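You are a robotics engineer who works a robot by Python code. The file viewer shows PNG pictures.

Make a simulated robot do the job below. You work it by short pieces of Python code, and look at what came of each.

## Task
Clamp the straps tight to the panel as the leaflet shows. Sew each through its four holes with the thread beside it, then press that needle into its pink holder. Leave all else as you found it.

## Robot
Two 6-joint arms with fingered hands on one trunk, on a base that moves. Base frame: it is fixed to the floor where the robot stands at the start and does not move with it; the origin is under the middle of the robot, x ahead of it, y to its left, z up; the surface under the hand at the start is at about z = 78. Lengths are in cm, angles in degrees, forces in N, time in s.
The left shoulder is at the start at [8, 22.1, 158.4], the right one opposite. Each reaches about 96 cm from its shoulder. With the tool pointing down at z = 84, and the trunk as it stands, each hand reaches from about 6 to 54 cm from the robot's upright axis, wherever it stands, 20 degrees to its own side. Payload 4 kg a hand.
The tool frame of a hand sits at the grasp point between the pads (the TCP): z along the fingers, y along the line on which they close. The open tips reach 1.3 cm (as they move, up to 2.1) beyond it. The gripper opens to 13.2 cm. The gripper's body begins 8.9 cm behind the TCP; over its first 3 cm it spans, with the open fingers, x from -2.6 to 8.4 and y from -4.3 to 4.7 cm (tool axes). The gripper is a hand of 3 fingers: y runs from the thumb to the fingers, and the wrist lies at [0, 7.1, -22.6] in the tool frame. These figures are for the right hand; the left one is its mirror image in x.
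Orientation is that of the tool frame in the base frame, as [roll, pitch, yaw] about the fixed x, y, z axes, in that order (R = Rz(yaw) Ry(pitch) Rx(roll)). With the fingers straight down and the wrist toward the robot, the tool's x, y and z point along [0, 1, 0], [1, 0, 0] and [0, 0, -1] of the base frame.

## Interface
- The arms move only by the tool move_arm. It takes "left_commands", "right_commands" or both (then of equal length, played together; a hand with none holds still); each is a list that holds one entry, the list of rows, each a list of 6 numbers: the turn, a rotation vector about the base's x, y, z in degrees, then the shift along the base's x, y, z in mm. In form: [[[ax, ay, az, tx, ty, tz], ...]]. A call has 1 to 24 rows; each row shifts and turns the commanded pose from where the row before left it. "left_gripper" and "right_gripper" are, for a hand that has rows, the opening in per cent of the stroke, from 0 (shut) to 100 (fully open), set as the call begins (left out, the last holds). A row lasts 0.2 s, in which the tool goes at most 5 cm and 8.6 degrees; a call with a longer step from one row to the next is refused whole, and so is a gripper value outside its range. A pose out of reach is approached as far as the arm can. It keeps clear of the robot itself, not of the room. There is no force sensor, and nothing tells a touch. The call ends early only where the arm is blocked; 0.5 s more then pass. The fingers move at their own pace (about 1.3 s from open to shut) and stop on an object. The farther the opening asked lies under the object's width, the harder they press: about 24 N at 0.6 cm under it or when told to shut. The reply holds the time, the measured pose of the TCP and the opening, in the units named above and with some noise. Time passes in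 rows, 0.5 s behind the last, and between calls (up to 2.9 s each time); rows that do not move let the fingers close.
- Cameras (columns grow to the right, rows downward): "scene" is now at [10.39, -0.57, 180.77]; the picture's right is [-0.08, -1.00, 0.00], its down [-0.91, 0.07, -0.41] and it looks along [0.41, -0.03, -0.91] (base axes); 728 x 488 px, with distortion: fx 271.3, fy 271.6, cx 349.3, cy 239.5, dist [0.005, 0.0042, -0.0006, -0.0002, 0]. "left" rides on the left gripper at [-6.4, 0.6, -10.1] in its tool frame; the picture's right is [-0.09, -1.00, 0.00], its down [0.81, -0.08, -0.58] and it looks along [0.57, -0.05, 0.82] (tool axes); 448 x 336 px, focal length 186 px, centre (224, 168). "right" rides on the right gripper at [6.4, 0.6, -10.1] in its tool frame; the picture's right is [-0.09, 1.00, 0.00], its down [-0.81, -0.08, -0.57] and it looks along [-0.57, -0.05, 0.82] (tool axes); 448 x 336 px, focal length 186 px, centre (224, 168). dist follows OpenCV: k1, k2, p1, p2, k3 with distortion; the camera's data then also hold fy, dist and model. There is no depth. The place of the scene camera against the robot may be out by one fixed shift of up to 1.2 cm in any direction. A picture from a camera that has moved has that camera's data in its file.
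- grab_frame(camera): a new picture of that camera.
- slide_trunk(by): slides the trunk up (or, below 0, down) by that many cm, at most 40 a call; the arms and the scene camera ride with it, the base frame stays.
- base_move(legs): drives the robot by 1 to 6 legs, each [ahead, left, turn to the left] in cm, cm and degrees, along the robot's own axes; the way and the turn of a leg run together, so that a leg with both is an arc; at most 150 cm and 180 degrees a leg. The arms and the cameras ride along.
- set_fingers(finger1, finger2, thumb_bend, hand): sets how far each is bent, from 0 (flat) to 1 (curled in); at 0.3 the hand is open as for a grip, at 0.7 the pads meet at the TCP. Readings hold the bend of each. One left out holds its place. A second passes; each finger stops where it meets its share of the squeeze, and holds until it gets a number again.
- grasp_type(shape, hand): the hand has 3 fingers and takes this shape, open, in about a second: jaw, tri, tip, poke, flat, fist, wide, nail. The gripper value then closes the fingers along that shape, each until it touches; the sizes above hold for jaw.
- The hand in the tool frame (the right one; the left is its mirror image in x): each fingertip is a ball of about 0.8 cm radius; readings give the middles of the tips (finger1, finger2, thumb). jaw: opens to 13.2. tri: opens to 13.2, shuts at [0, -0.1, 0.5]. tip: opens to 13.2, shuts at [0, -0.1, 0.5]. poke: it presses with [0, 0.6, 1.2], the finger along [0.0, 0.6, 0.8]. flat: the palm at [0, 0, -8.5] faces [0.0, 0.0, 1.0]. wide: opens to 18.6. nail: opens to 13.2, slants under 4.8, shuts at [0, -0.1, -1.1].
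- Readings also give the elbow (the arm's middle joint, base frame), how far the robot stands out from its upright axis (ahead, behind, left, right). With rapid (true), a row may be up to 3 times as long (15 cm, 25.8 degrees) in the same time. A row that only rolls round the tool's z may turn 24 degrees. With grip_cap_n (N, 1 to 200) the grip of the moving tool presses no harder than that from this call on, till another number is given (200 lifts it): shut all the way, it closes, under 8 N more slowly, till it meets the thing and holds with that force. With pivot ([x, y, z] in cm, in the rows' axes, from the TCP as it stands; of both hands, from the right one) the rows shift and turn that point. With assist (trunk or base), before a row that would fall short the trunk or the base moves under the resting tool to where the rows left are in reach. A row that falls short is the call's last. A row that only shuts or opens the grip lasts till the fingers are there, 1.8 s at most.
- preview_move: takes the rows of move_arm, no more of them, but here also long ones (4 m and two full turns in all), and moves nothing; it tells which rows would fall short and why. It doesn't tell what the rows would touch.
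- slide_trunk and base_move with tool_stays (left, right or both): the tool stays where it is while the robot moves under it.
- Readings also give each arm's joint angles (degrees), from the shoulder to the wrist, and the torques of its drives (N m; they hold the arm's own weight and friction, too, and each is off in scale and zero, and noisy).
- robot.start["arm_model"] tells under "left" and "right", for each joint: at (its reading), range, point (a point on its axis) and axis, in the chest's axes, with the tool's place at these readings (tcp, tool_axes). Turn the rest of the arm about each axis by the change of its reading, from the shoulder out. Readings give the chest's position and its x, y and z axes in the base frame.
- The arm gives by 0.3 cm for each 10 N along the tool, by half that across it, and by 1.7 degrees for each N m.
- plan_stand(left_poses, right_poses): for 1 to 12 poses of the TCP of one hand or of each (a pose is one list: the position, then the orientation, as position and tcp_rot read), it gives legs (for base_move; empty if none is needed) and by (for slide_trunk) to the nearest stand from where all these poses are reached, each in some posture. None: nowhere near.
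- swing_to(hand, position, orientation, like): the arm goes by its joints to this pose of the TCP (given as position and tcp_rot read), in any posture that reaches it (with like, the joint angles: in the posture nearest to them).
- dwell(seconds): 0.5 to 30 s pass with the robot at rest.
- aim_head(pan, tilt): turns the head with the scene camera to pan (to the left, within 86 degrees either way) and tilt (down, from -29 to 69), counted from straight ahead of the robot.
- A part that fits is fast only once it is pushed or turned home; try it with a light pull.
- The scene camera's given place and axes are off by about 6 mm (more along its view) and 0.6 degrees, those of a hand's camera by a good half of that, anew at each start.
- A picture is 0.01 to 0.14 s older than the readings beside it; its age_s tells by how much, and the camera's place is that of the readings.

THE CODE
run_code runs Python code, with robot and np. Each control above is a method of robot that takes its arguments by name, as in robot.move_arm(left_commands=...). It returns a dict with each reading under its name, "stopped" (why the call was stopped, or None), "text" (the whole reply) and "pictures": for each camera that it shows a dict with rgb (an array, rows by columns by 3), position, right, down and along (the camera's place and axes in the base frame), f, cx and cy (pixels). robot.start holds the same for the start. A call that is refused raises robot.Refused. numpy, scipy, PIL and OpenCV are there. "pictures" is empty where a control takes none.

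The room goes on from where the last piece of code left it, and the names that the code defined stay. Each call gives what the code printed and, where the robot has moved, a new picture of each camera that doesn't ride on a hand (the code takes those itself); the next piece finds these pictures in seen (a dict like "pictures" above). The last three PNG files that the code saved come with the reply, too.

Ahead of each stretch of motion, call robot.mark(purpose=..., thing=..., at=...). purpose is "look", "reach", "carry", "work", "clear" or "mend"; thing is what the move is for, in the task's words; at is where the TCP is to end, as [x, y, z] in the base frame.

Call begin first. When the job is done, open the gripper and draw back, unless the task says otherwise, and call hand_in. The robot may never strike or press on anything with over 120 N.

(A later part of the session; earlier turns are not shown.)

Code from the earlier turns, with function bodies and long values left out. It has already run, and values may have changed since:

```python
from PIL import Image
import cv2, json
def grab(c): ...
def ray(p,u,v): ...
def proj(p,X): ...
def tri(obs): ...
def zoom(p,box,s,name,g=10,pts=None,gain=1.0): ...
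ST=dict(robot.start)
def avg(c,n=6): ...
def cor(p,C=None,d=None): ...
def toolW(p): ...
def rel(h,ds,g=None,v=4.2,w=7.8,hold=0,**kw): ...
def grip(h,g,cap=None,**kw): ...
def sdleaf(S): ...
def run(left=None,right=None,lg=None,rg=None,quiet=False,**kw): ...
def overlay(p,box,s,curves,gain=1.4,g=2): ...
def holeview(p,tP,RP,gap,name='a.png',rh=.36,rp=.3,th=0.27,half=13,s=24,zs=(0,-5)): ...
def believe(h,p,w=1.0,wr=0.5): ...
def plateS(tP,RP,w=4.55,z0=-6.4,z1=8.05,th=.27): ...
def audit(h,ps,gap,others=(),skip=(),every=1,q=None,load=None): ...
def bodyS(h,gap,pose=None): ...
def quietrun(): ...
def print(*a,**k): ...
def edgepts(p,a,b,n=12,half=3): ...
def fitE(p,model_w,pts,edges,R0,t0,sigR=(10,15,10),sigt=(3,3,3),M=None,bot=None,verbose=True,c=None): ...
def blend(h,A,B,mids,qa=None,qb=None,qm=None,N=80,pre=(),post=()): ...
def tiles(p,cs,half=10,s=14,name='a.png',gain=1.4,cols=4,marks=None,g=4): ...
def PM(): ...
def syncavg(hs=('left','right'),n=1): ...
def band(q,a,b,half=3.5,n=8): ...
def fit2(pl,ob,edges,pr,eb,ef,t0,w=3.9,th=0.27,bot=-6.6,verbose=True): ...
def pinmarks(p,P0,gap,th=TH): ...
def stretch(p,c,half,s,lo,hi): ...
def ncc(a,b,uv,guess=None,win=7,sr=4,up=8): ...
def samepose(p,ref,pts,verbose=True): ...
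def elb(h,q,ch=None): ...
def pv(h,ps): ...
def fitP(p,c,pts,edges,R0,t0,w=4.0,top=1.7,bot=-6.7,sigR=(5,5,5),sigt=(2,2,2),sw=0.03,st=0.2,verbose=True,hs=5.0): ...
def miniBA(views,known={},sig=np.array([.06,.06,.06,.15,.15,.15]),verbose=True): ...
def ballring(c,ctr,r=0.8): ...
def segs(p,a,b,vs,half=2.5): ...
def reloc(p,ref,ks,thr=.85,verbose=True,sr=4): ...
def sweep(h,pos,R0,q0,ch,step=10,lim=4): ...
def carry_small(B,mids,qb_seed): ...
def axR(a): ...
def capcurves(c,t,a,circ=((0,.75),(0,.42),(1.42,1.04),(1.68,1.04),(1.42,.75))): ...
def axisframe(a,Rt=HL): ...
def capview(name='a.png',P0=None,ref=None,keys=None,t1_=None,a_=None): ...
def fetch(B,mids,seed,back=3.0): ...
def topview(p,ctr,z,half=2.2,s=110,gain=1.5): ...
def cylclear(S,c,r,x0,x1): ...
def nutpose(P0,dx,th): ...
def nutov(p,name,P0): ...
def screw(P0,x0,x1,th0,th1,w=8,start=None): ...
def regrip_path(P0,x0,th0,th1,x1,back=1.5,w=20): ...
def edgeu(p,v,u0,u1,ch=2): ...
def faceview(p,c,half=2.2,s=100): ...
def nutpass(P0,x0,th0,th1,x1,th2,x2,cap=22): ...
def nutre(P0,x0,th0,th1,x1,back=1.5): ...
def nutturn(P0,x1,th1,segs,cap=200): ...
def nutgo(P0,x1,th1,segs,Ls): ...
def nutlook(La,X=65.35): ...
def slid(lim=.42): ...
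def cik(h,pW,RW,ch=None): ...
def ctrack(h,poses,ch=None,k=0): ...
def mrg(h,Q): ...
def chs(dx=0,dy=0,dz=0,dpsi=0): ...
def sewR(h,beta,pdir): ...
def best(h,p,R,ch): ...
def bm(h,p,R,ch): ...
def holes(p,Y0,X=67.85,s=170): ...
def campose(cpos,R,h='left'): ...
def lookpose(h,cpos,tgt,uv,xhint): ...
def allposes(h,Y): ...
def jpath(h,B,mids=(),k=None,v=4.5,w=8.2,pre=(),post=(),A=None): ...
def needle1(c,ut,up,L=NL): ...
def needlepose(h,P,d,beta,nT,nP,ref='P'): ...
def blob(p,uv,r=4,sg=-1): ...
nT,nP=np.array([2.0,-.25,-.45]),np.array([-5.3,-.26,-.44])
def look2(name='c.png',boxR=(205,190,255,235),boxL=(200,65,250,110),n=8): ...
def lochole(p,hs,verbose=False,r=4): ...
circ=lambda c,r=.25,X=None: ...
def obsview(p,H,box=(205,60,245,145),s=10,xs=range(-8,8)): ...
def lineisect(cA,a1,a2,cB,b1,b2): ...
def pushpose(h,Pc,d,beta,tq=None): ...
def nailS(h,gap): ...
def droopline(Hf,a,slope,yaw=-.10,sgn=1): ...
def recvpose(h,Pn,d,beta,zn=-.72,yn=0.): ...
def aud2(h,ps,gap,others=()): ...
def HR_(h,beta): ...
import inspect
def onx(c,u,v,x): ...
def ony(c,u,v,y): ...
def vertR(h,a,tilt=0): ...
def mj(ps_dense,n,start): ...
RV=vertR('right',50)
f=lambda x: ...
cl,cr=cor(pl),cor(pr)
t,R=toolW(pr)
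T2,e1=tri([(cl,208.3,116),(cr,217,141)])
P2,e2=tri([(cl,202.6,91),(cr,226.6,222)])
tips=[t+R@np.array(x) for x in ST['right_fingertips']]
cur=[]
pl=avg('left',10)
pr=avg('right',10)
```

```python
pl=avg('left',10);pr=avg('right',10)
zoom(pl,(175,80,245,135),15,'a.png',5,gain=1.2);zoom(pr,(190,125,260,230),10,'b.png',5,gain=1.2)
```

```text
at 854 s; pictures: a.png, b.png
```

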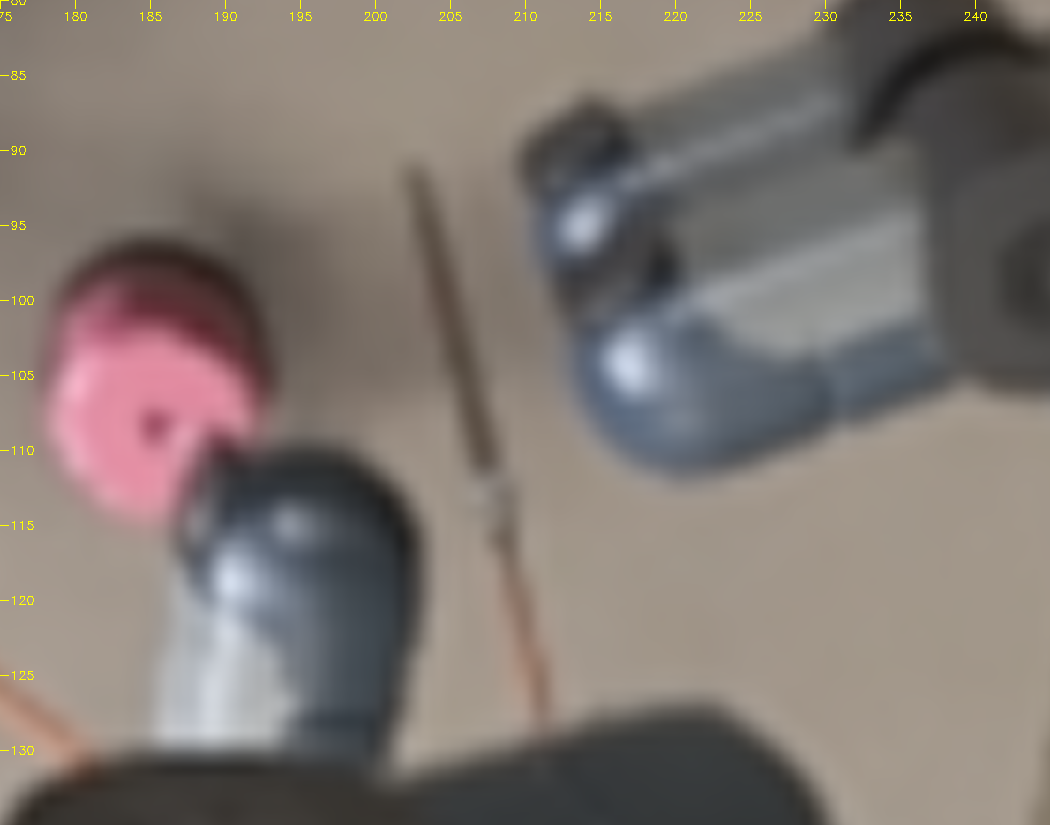

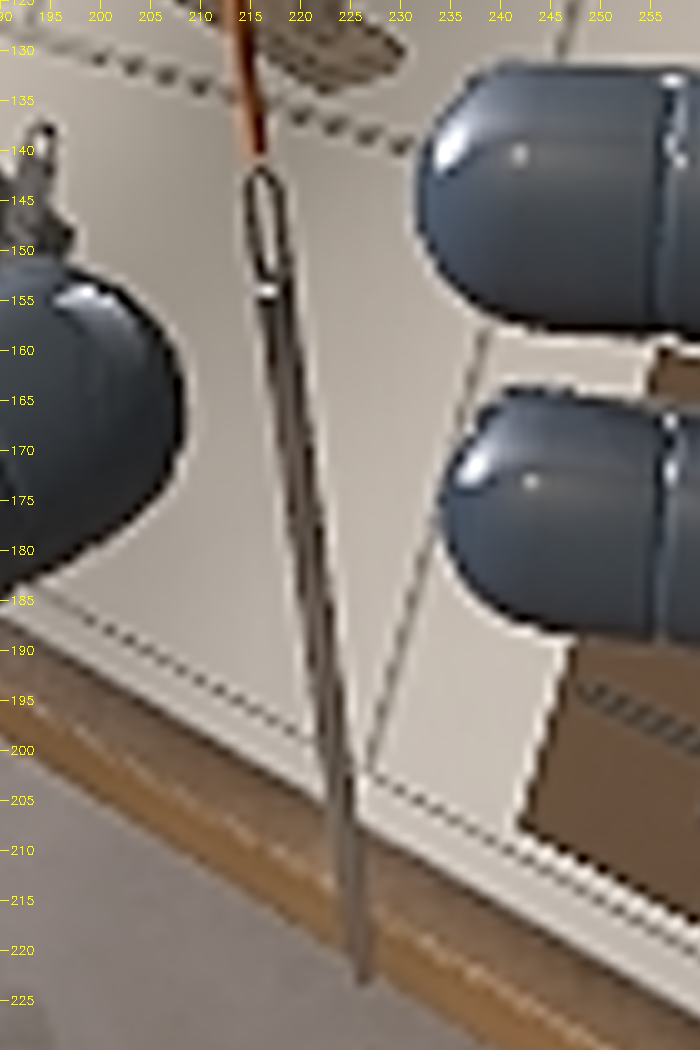

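```python
L160,R160=pl,pr
grip('right',0,cap=5)
pl=avg('left',10);pr=avg('right',10)
zoom(pl,(175,80,245,135),15,'a.png',5,gain=1.2);zoom(pr,(190,125,260,230),10,'b.png',5,gain=1.2)
```

```text
t 857.7 gap 0.0 [[1.2, 0.53, -1.17], [-1.15, 0.52, -1.25], [-0.01, -0.54, -1.28]] [0.76, 0.76, 0.61]
at 858 s; pictures: scene, a.png, b.png
```

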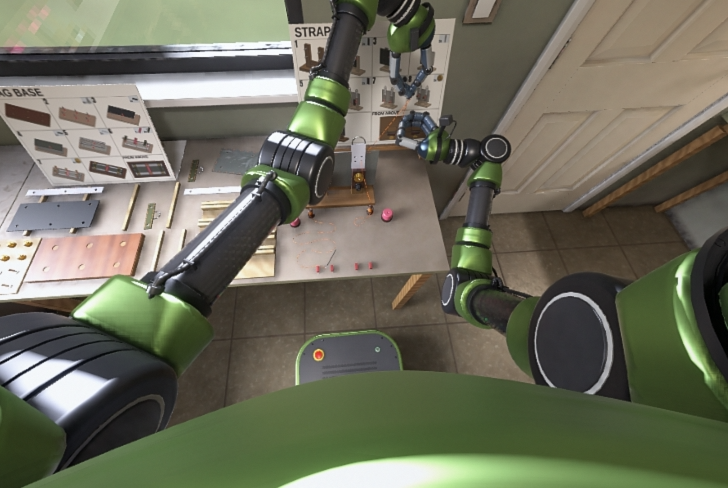

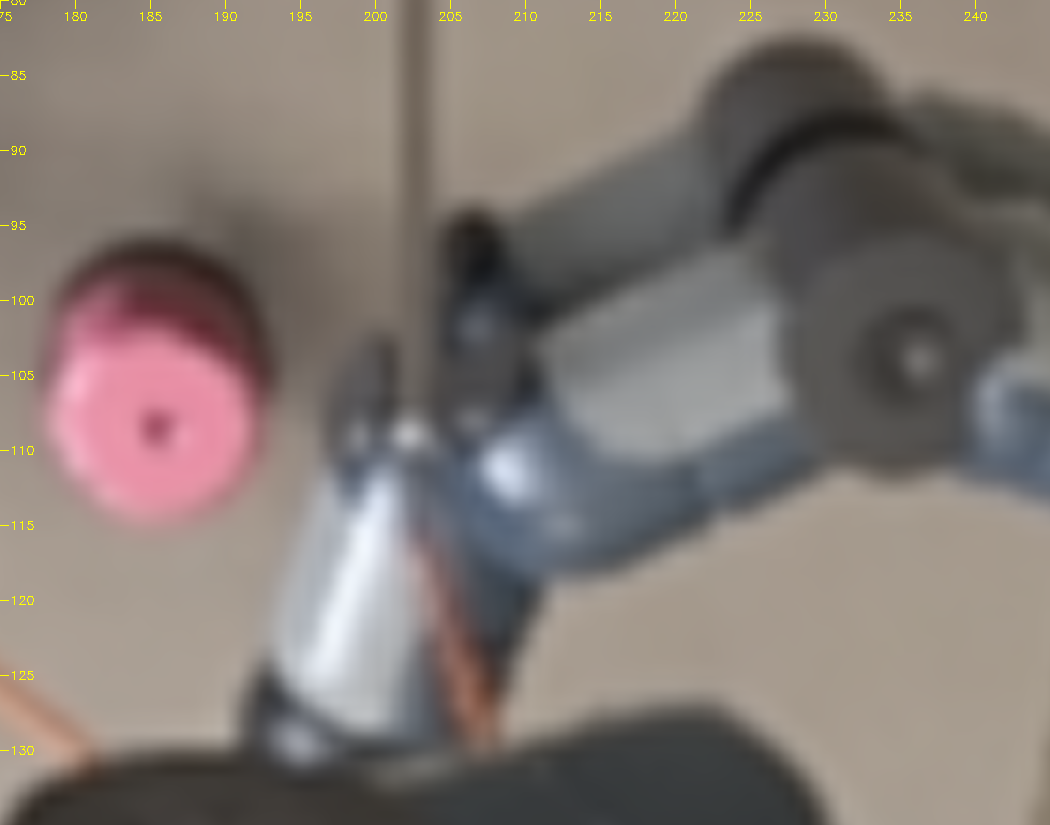

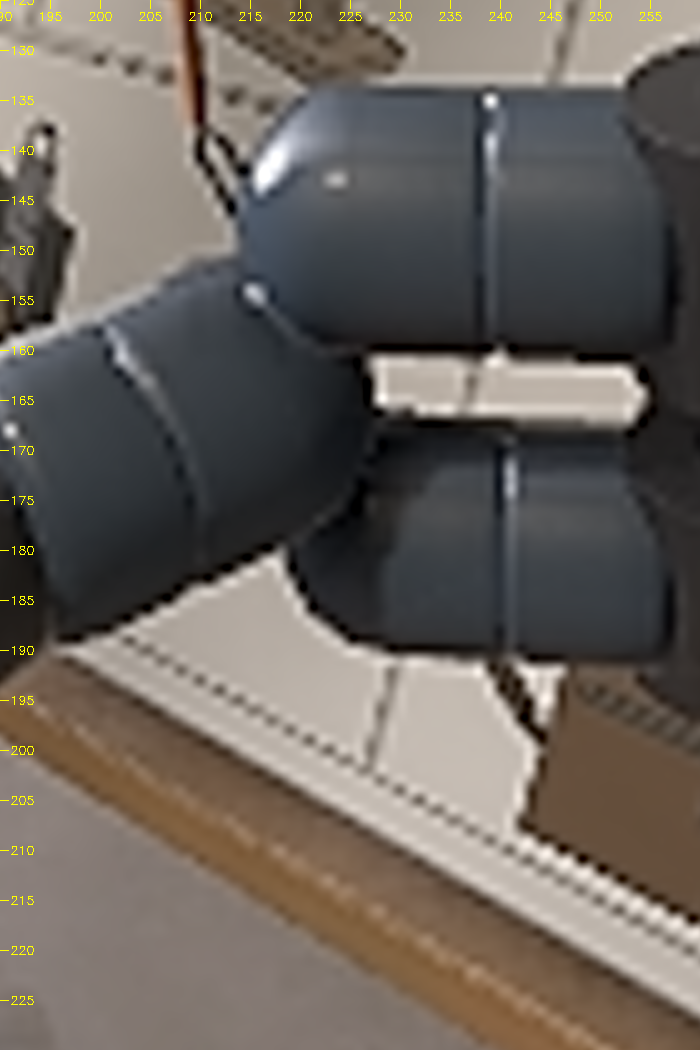

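```python
pl=avg('left',10);pr=avg('right',10);L161,R161=pl,pr
zoom(pl,(180,55,240,135),12,'a.png',5,gain=1.2);zoom(pr,(195,125,275,230),10,'b.png',5,gain=1.4)
print(ST['right_fingertips'])
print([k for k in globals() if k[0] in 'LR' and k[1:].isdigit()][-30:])
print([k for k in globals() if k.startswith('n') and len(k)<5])
```

```text
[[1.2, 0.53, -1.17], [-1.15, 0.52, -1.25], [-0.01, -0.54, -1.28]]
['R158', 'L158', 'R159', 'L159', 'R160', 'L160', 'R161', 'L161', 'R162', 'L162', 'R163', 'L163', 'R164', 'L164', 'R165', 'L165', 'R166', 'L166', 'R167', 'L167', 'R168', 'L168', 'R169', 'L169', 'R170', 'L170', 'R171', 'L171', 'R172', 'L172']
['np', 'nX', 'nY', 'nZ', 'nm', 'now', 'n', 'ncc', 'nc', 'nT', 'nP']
at 861 s; pictures: a.png, b.png
```

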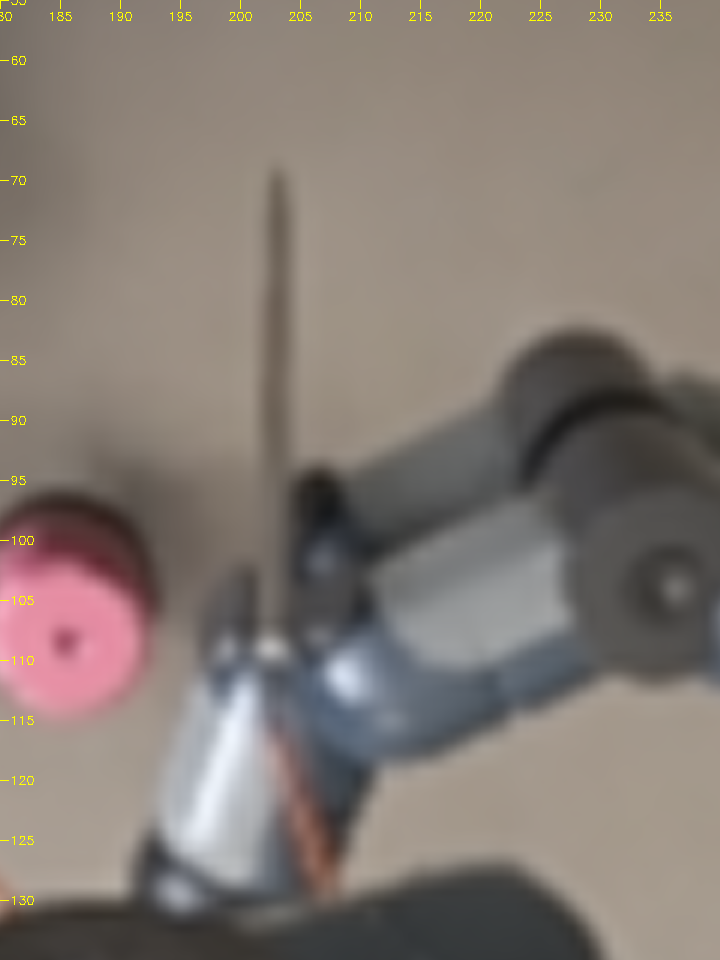

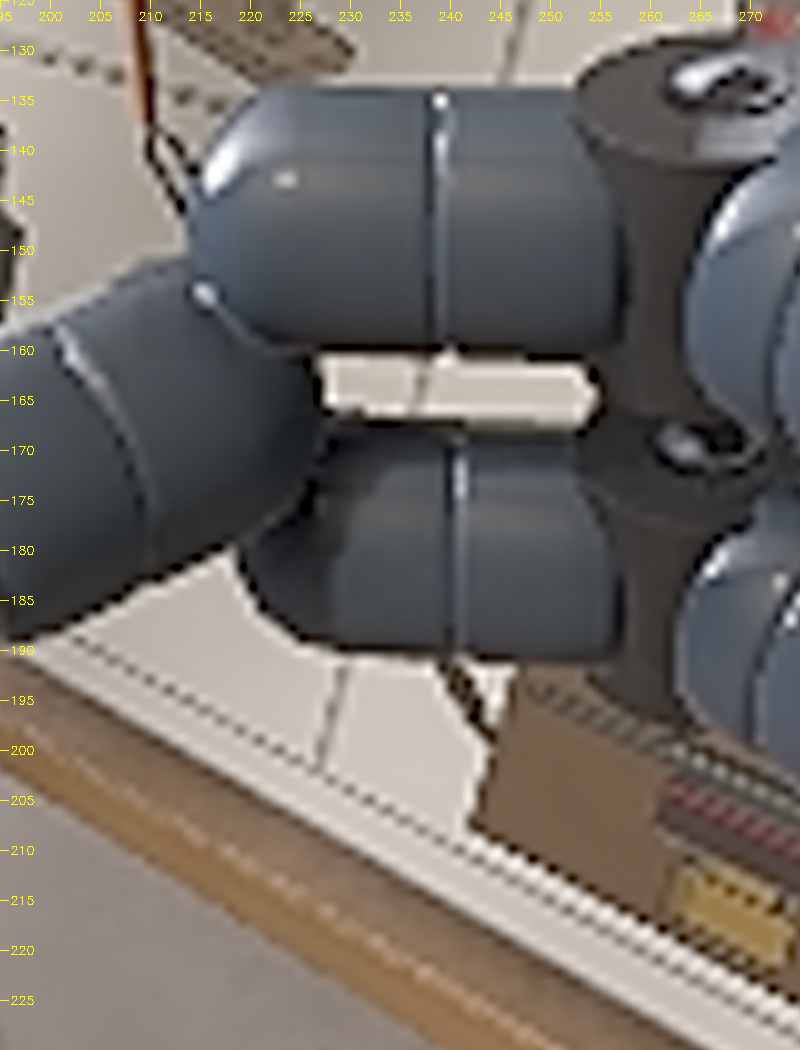

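```python
cl,cr=cor(pl),cor(pr);t,R=toolW(pr)
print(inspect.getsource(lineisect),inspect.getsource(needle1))
T2,e1=tri([(cl,202.4,113.5),(cr,210.3,137.8)])
def n2(cA,uvA,cB,uvB):
    """line from two image lines"""
    nA=np.cross(ray(cA,*uvA[0]),ray(cA,*uvA[1]));nB=np.cross(ray(cB,*uvB[0]),ray(cB,*uvB[1]))
    out=[]
    for uv in uvA:
        d=ray(cA,*uv);o=cA['position'];out.append(o+d*((cB['position']-o)@nB)/(d@nB))
    return out,np.degrees(np.arccos(abs(nA@nB)/np.linalg.norm(nA)/np.linalg.norm(nB)))
(Ta,Pa),ang=n2(cl,[(202.4,113.5),(203.1,69)],cr,[(210.3,137.8),(243.3,198.3)])
print(T2,e1,R.T@(T2-t));print(Ta,Pa,ang,np.linalg.norm(Ta-Pa),R.T@(Ta-t),R.T@(Pa-t),proj(cr,Pa))
print('old',nT,nP)
```

```text
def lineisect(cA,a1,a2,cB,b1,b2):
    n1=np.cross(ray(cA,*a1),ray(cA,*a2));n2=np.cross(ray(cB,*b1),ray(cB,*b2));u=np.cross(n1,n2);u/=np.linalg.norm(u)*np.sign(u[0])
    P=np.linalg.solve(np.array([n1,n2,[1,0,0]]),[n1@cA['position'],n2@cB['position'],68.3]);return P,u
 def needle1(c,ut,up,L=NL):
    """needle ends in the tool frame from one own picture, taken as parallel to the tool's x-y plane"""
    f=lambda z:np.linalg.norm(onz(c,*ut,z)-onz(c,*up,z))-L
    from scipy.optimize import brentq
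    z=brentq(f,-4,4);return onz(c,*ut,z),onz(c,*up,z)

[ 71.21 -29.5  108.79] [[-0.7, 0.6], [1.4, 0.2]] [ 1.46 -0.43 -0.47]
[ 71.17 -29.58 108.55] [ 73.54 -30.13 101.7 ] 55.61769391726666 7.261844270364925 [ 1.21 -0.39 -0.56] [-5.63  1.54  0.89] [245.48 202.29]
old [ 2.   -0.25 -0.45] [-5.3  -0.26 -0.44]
at 861 s; pictures: none, as the robot has not moved
```

```python
rel('right',[[0,0,0],list(-.72*RV[:,2])],g=1.5,v=.4,hold=2)
print(ST['right_fingertips'])
```

```text
t 865.0
right W [ 71.22 -29.92 107.28] err [-0.13  0.04  0.07] rot err [-0.12 -0.08  0.13] gap 1.4 q [ 19.4  15.3  92.   92.6 -98.2  17.3]
[[1.24, 1.52, -1.06], [-1.26, 1.49, -1.07], [0.07, -1.6, -1.21]]
at 865 s; pictures: scene
```

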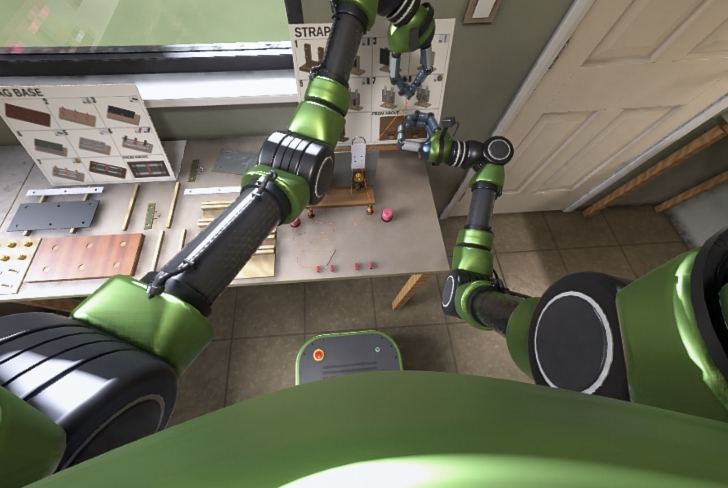

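```python
pl=avg('left',12);pr=avg('right',12)
zoom(pl,(175,80,245,135),15,'a.png',5,gain=1.2);zoom(pr,(190,125,260,230),10,'b.png',5,gain=1.2)
```

```text
at 867 s; pictures: a.png, b.png
```

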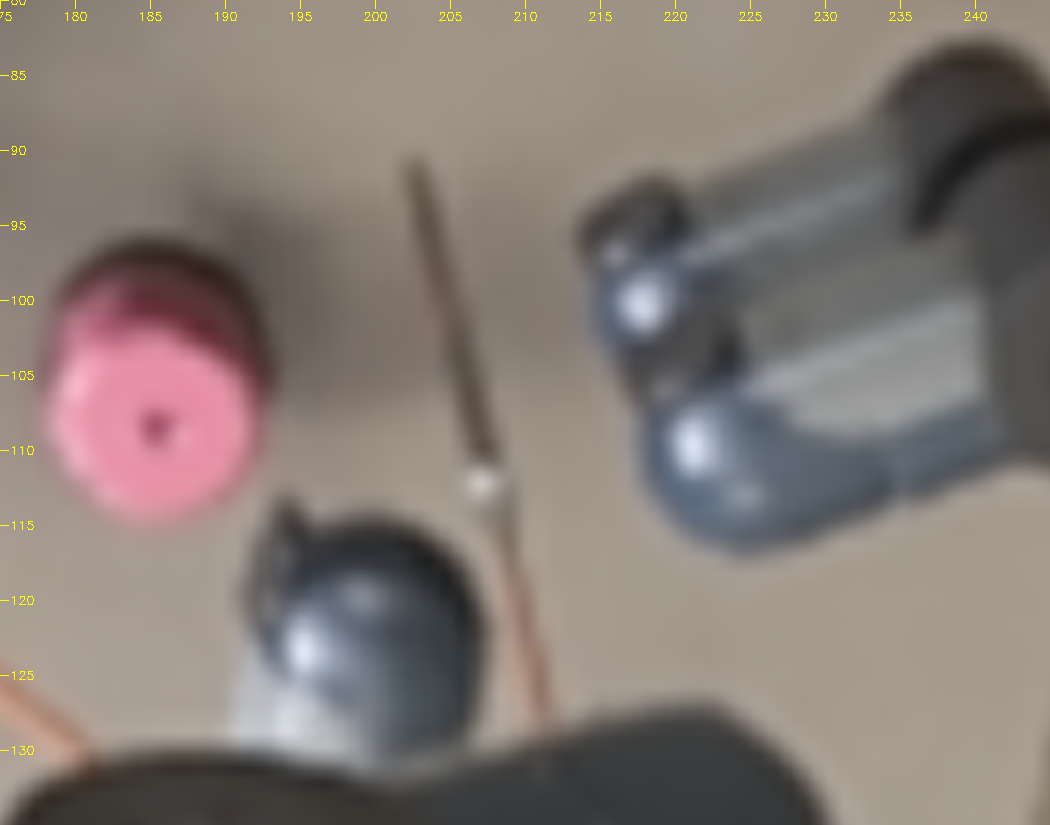

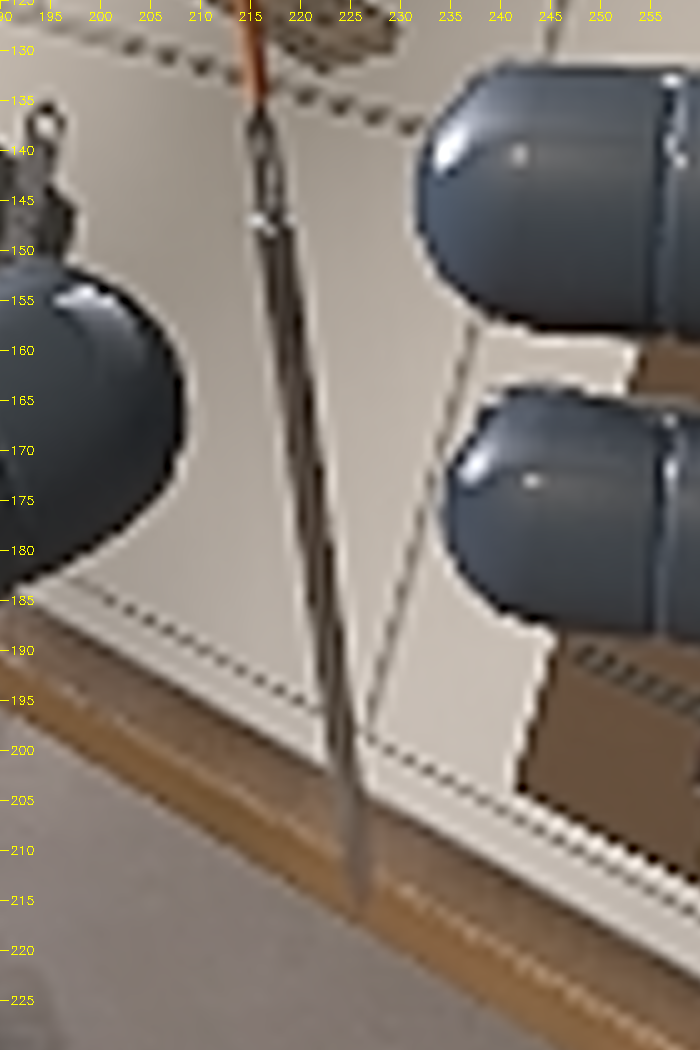

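```python
K={};K['hang3']=(pl,pr)
grip('right',0,cap=5)
pl=avg('left',10);pr=avg('right',10)
zoom(pl,(180,70,240,135),15,'a.png',5,gain=1.2);zoom(pr,(190,125,260,230),10,'b.png',5,gain=1.2)
```

```text
t 870.7 gap 0.0 [[1.28, 0.47, -1.2], [-1.17, 0.47, -1.22], [0.08, -0.57, -1.23]] [0.76, 0.76, 0.6]
at 871 s; pictures: scene, a.png, b.png
```

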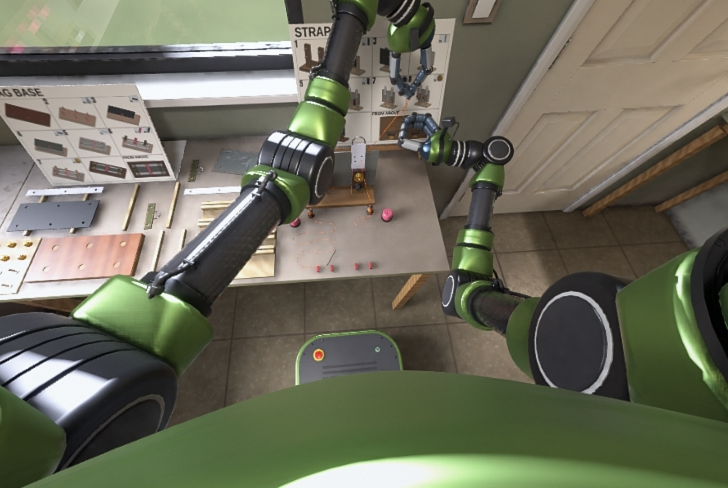

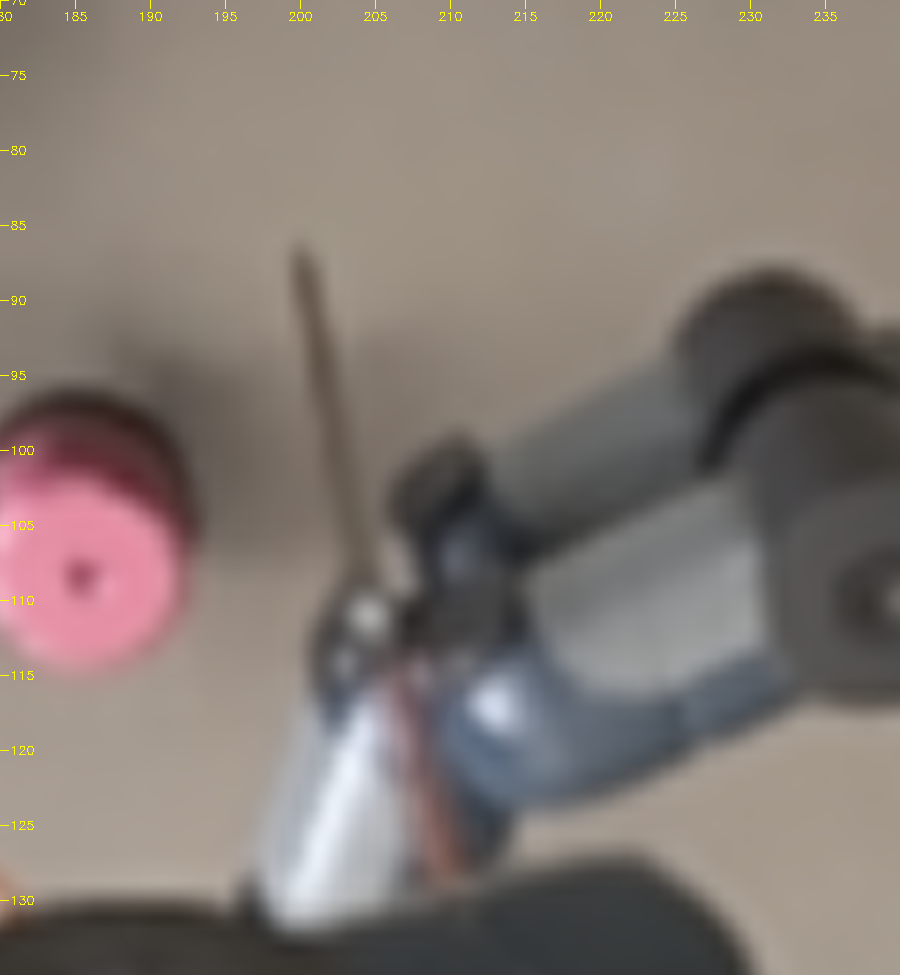

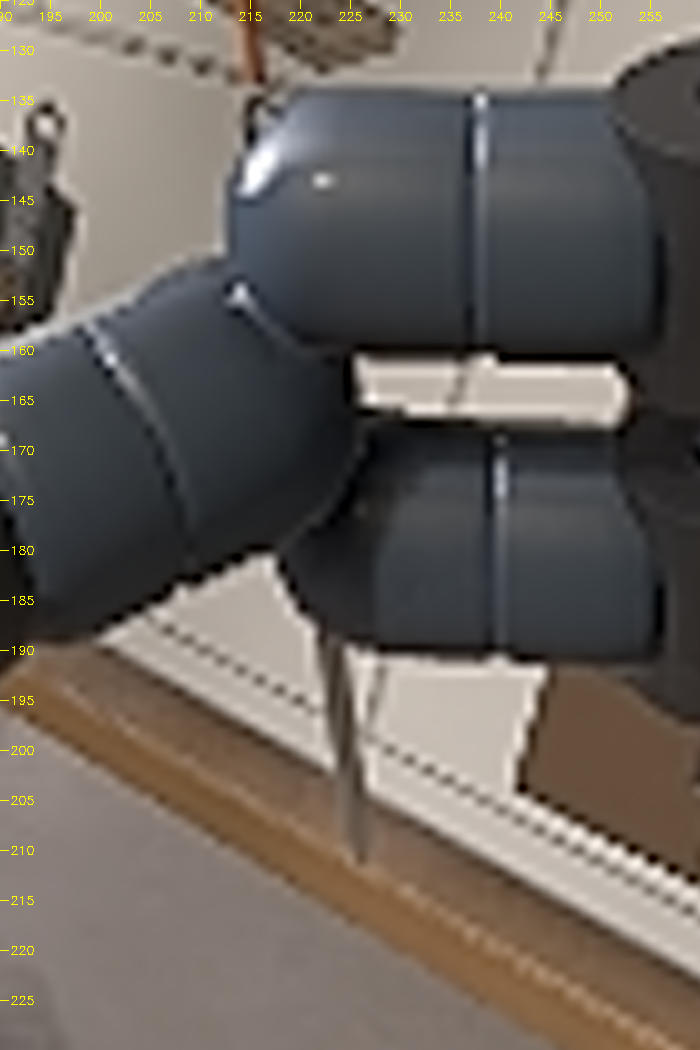

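```python
def ntool(pl,ul,pr,ur,h='right'):
    cl,cr=cor(pl),cor(pr);t,R=toolW(pr if h=='right' else pl)
    for a,b in zip(ul,ur):
        X,e=tri([(cl,*a),(cr,*b)]);print(X.round(2),e,'tool',(R.T@(X-t)).round(2))
ntool(*K['hang3'][:1],[(208.3,116),(202.6,90.7)],K['hang3'][1],[(216,136),(226,217)])
ntool(pl,[(205.5,114.7),(200,86.3)],pr,[(216,134),(226,211.5)])
pl=avg('left',12);pr=avg('right',12)
zoom(pl,(190,80,230,130),20,'a.png',5,gain=1.5);zoom(pr,(190,125,260,230),10,'b.png',5,gain=1.2)
```

```text
[ 70.95 -30.07 108.75] [[-0.8, 0.7], [1.7, 0.2]] tool [ 1.47 -0.07 -0.31]
[ 70.88 -30.12 101.37] [[-0.7, 0.5], [1.4, 0.1]] tool [-5.91 -0.09 -0.39]
[ 71.12 -29.83 108.76] [[-0.4, 0.3], [0.7, 0.1]] tool [ 1.48 -0.14 -0.03]
[ 71.37 -29.75 101.35] [[-0.9, 0.7], [1.7, 0.1]] tool [-5.93 -0.06  0.22]
at 874 s; pictures: a.png, b.png
```

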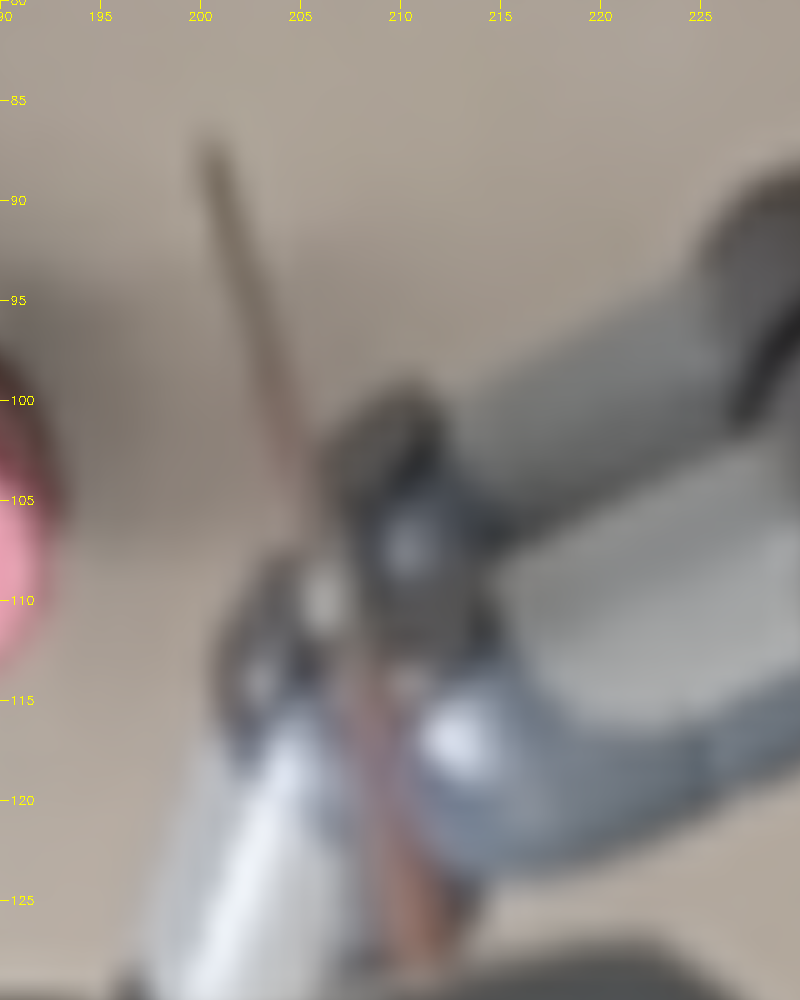

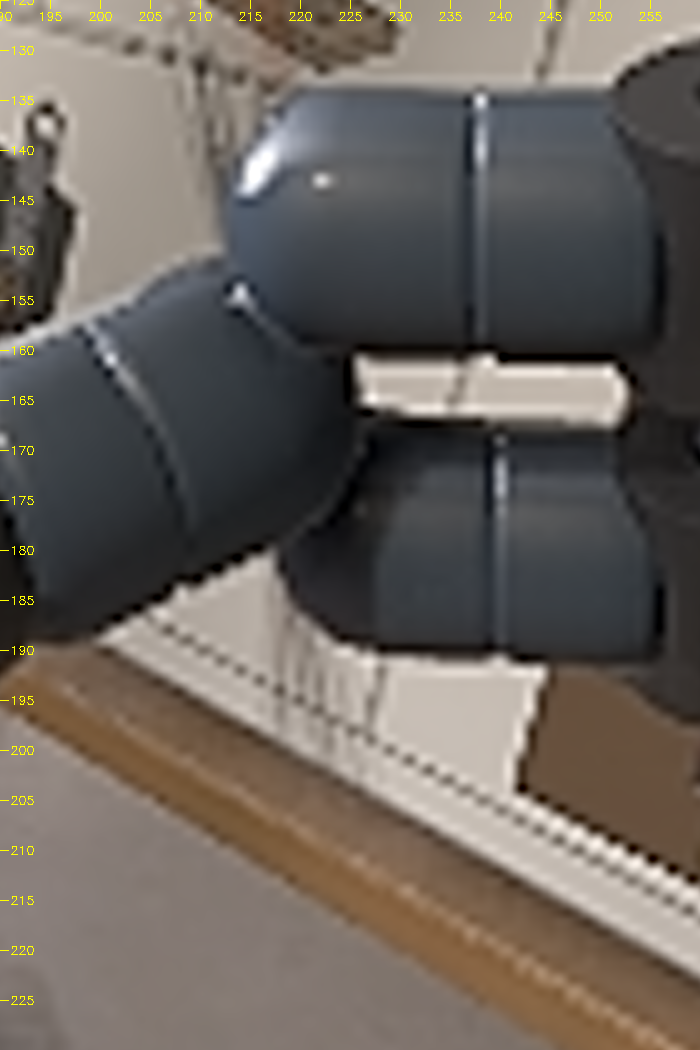

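```python
rel('right',[[0,0,0],list(.3*RV[:,2]+[0,0,-.05])],g=1.5,v=.4,hold=2)
print(ST['right_fingertips'])
```

```text
t 878.1
right W [ 71.58 -29.74 107.22] err [-0.01  0.03  0.06] rot err [-0.09  0.01  0.13] gap 1.41 q [ 19.1  15.4  91.7  92.5 -98.   17. ]
[[1.2, 1.51, -0.95], [-1.22, 1.53, -1.11], [0.01, -1.65, -1.15]]
at 878 s; pictures: scene
```

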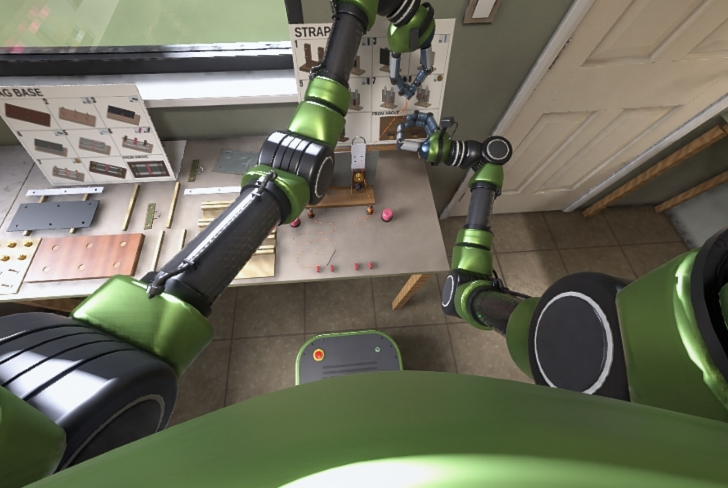

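```python
pl=avg('left',12);pr=avg('right',12)
zoom(pl,(175,80,245,135),15,'a.png',5,gain=1.2);zoom(pr,(190,125,260,230),10,'b.png',5,gain=1.2)
```

```text
at 880 s; pictures: a.png, b.png
```

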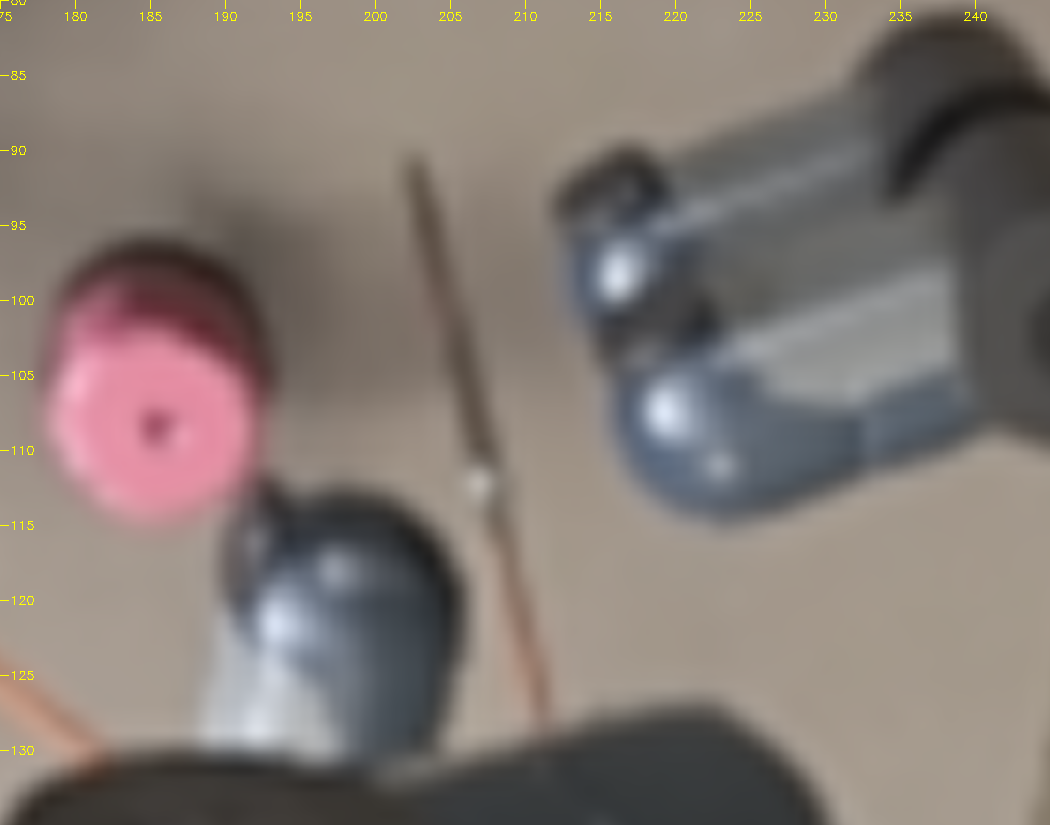

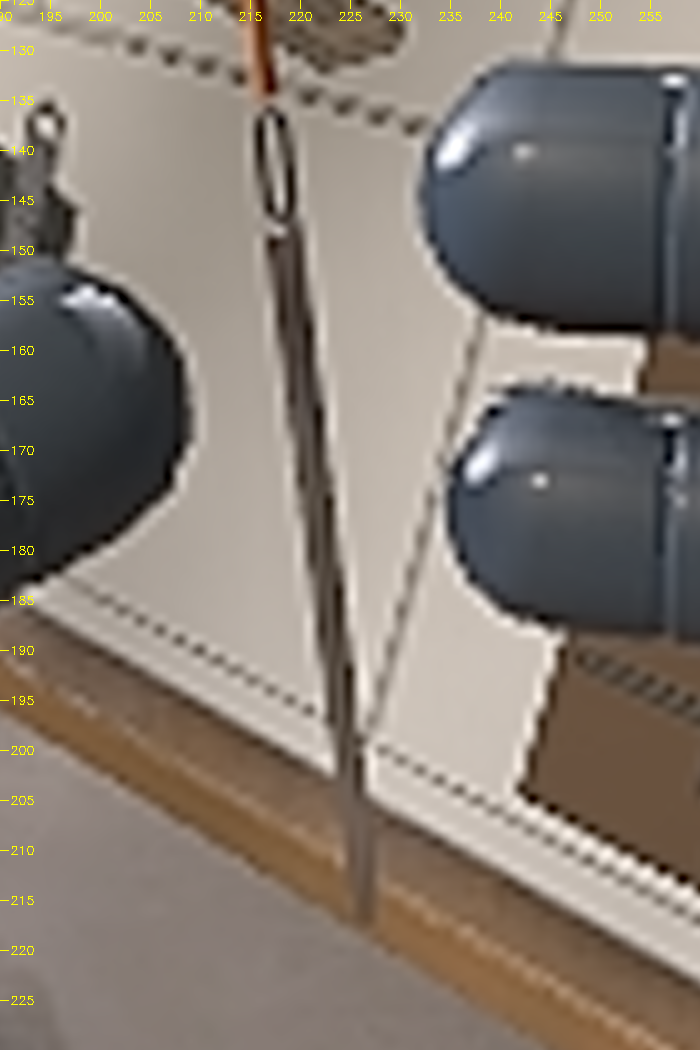

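```python
K['hang4']=(pl,pr)
grip('right',0,cap=5)
pl=avg('left',10);pr=avg('right',10)
zoom(pl,(180,70,240,135),15,'a.png',5,gain=1.2);zoom(pr,(190,125,260,230),10,'b.png',5,gain=1.2)
```

```text
t 883.9 gap 0.02 [[1.15, 0.42, -1.21], [-1.12, 0.53, -1.15], [0.02, -0.52, -1.33]] [0.76, 0.76, 0.61]
at 884 s; pictures: scene, a.png, b.png
```

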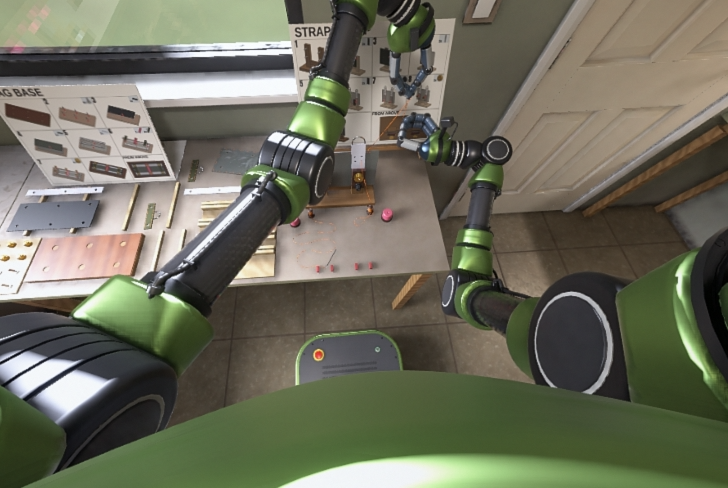

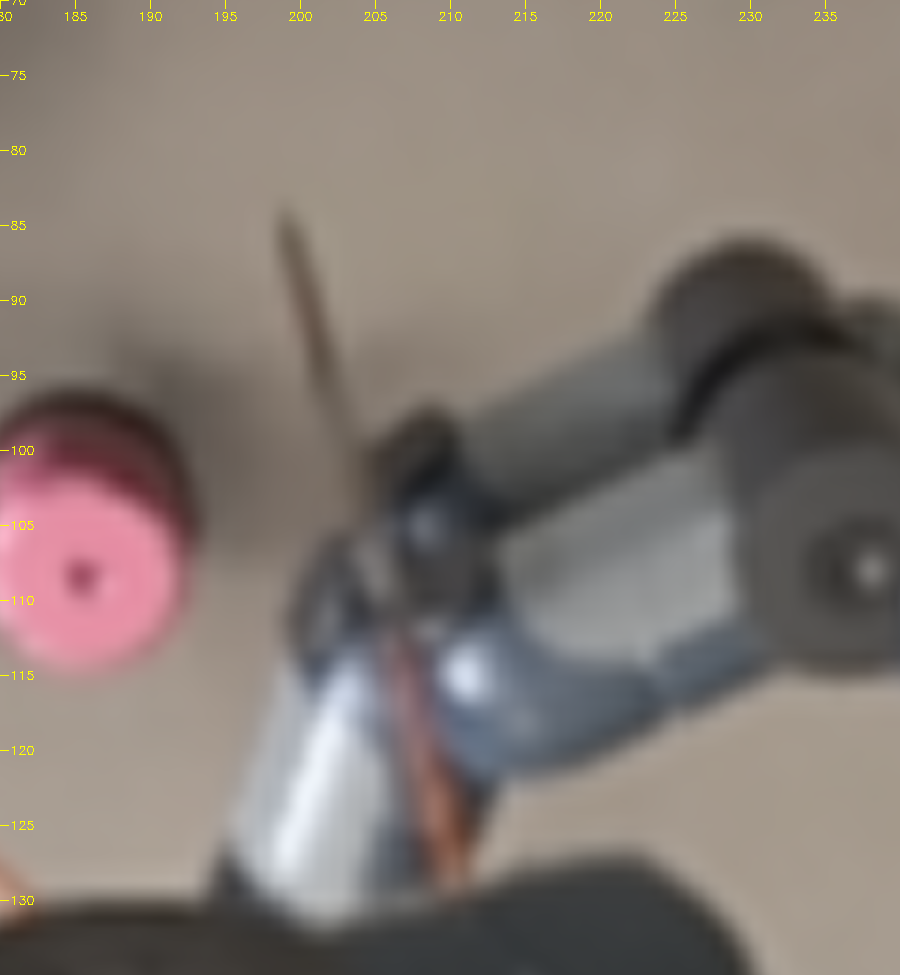

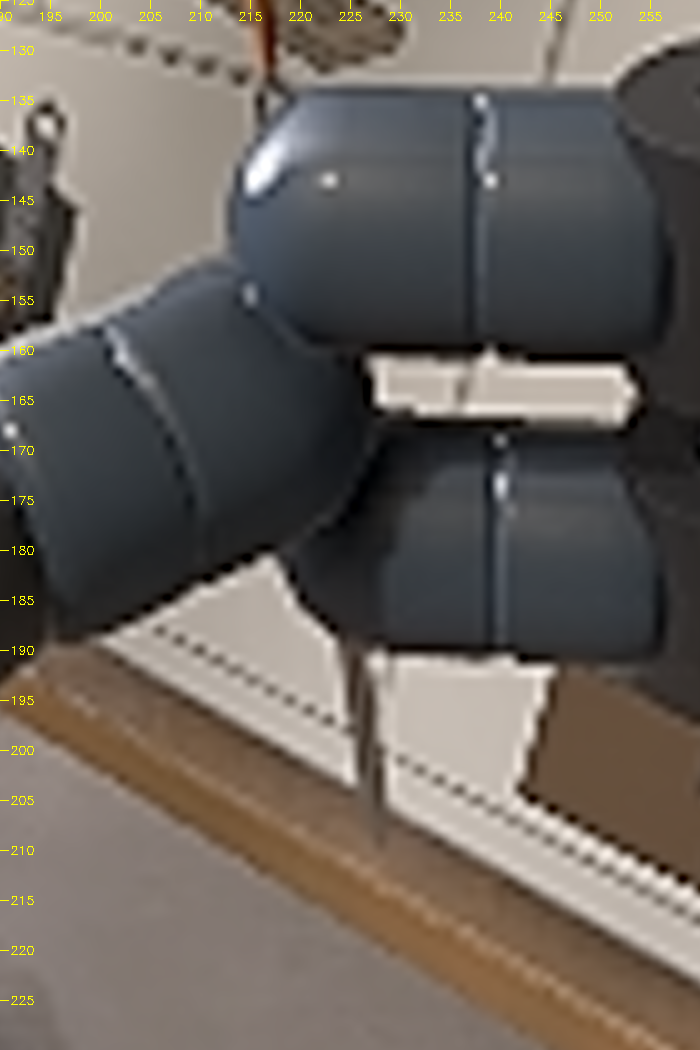

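```python
ntool(pl,[(206.3,112.7),(199,83.7)],pr,[(217,133),(228,209.5)])
fr=[grab('right') for i in range(6)];fl=[grab('left') for i in range(6)]
a=np.hstack([zoom(p,(208,122,236,215),6,None,0,gain=1.2) for p in fr]);b=np.hstack([zoom(p,(192,78,220,130),6,None,0,gain=1.3) for p in fl])
Image.fromarray(np.vstack([a,b])).save('a.png');print([p['age_s'] for p in fr])
```

```text
[ 71.36 -29.88 108.85] [[-0.5, 0.4], [1.0, 0.1]] tool [ 1.64 -0.03 -0.26]
[ 71.78 -29.66 101.54] [[-0.5, 0.4], [0.8, 0.1]] tool [-5.67  0.06  0.21]
[0.035, 0.022, 0.032, 0.028, 0.028, 0.048]
at 887 s; pictures: a.png
```

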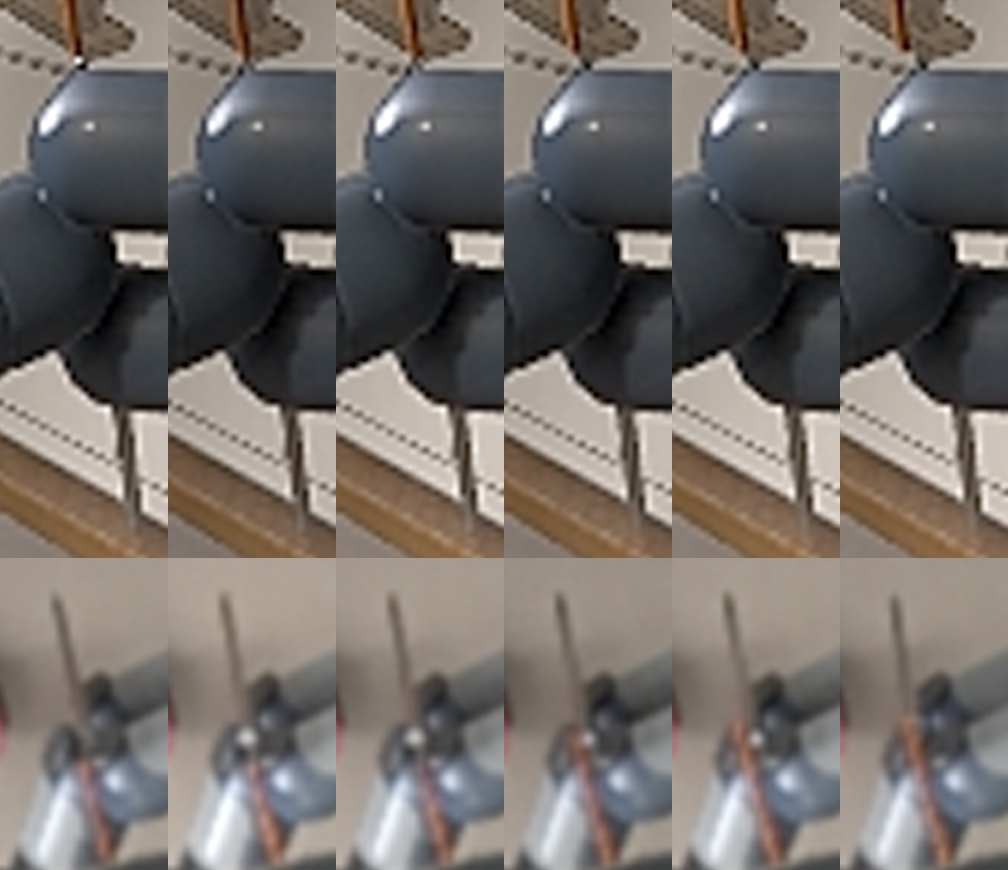

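```python
names=sorted([k for k in globals() if k[0] in 'LR' and k[1:].isdigit() and int(k[1:])>=140],key=lambda k:(int(k[1:]),k[0]))
ims=[]
for k in names:
    p=globals()[k]
    if isinstance(p,dict) and 'rgb' in p:
        im=cv2.resize(np.clip(p['rgb'],0,255).astype(np.uint8),(168,126));cv2.putText(im,k,(2,14),0,.5,(255,255,0),1);ims.append(im)
while len(ims)%8: ims.append(ims[0]*0)
Image.fromarray(np.vstack([np.hstack(ims[i:i+8]) for i in range(0,len(ims),8)])).save('a.png')
```

```text
at 887 s; pictures: a.png
```

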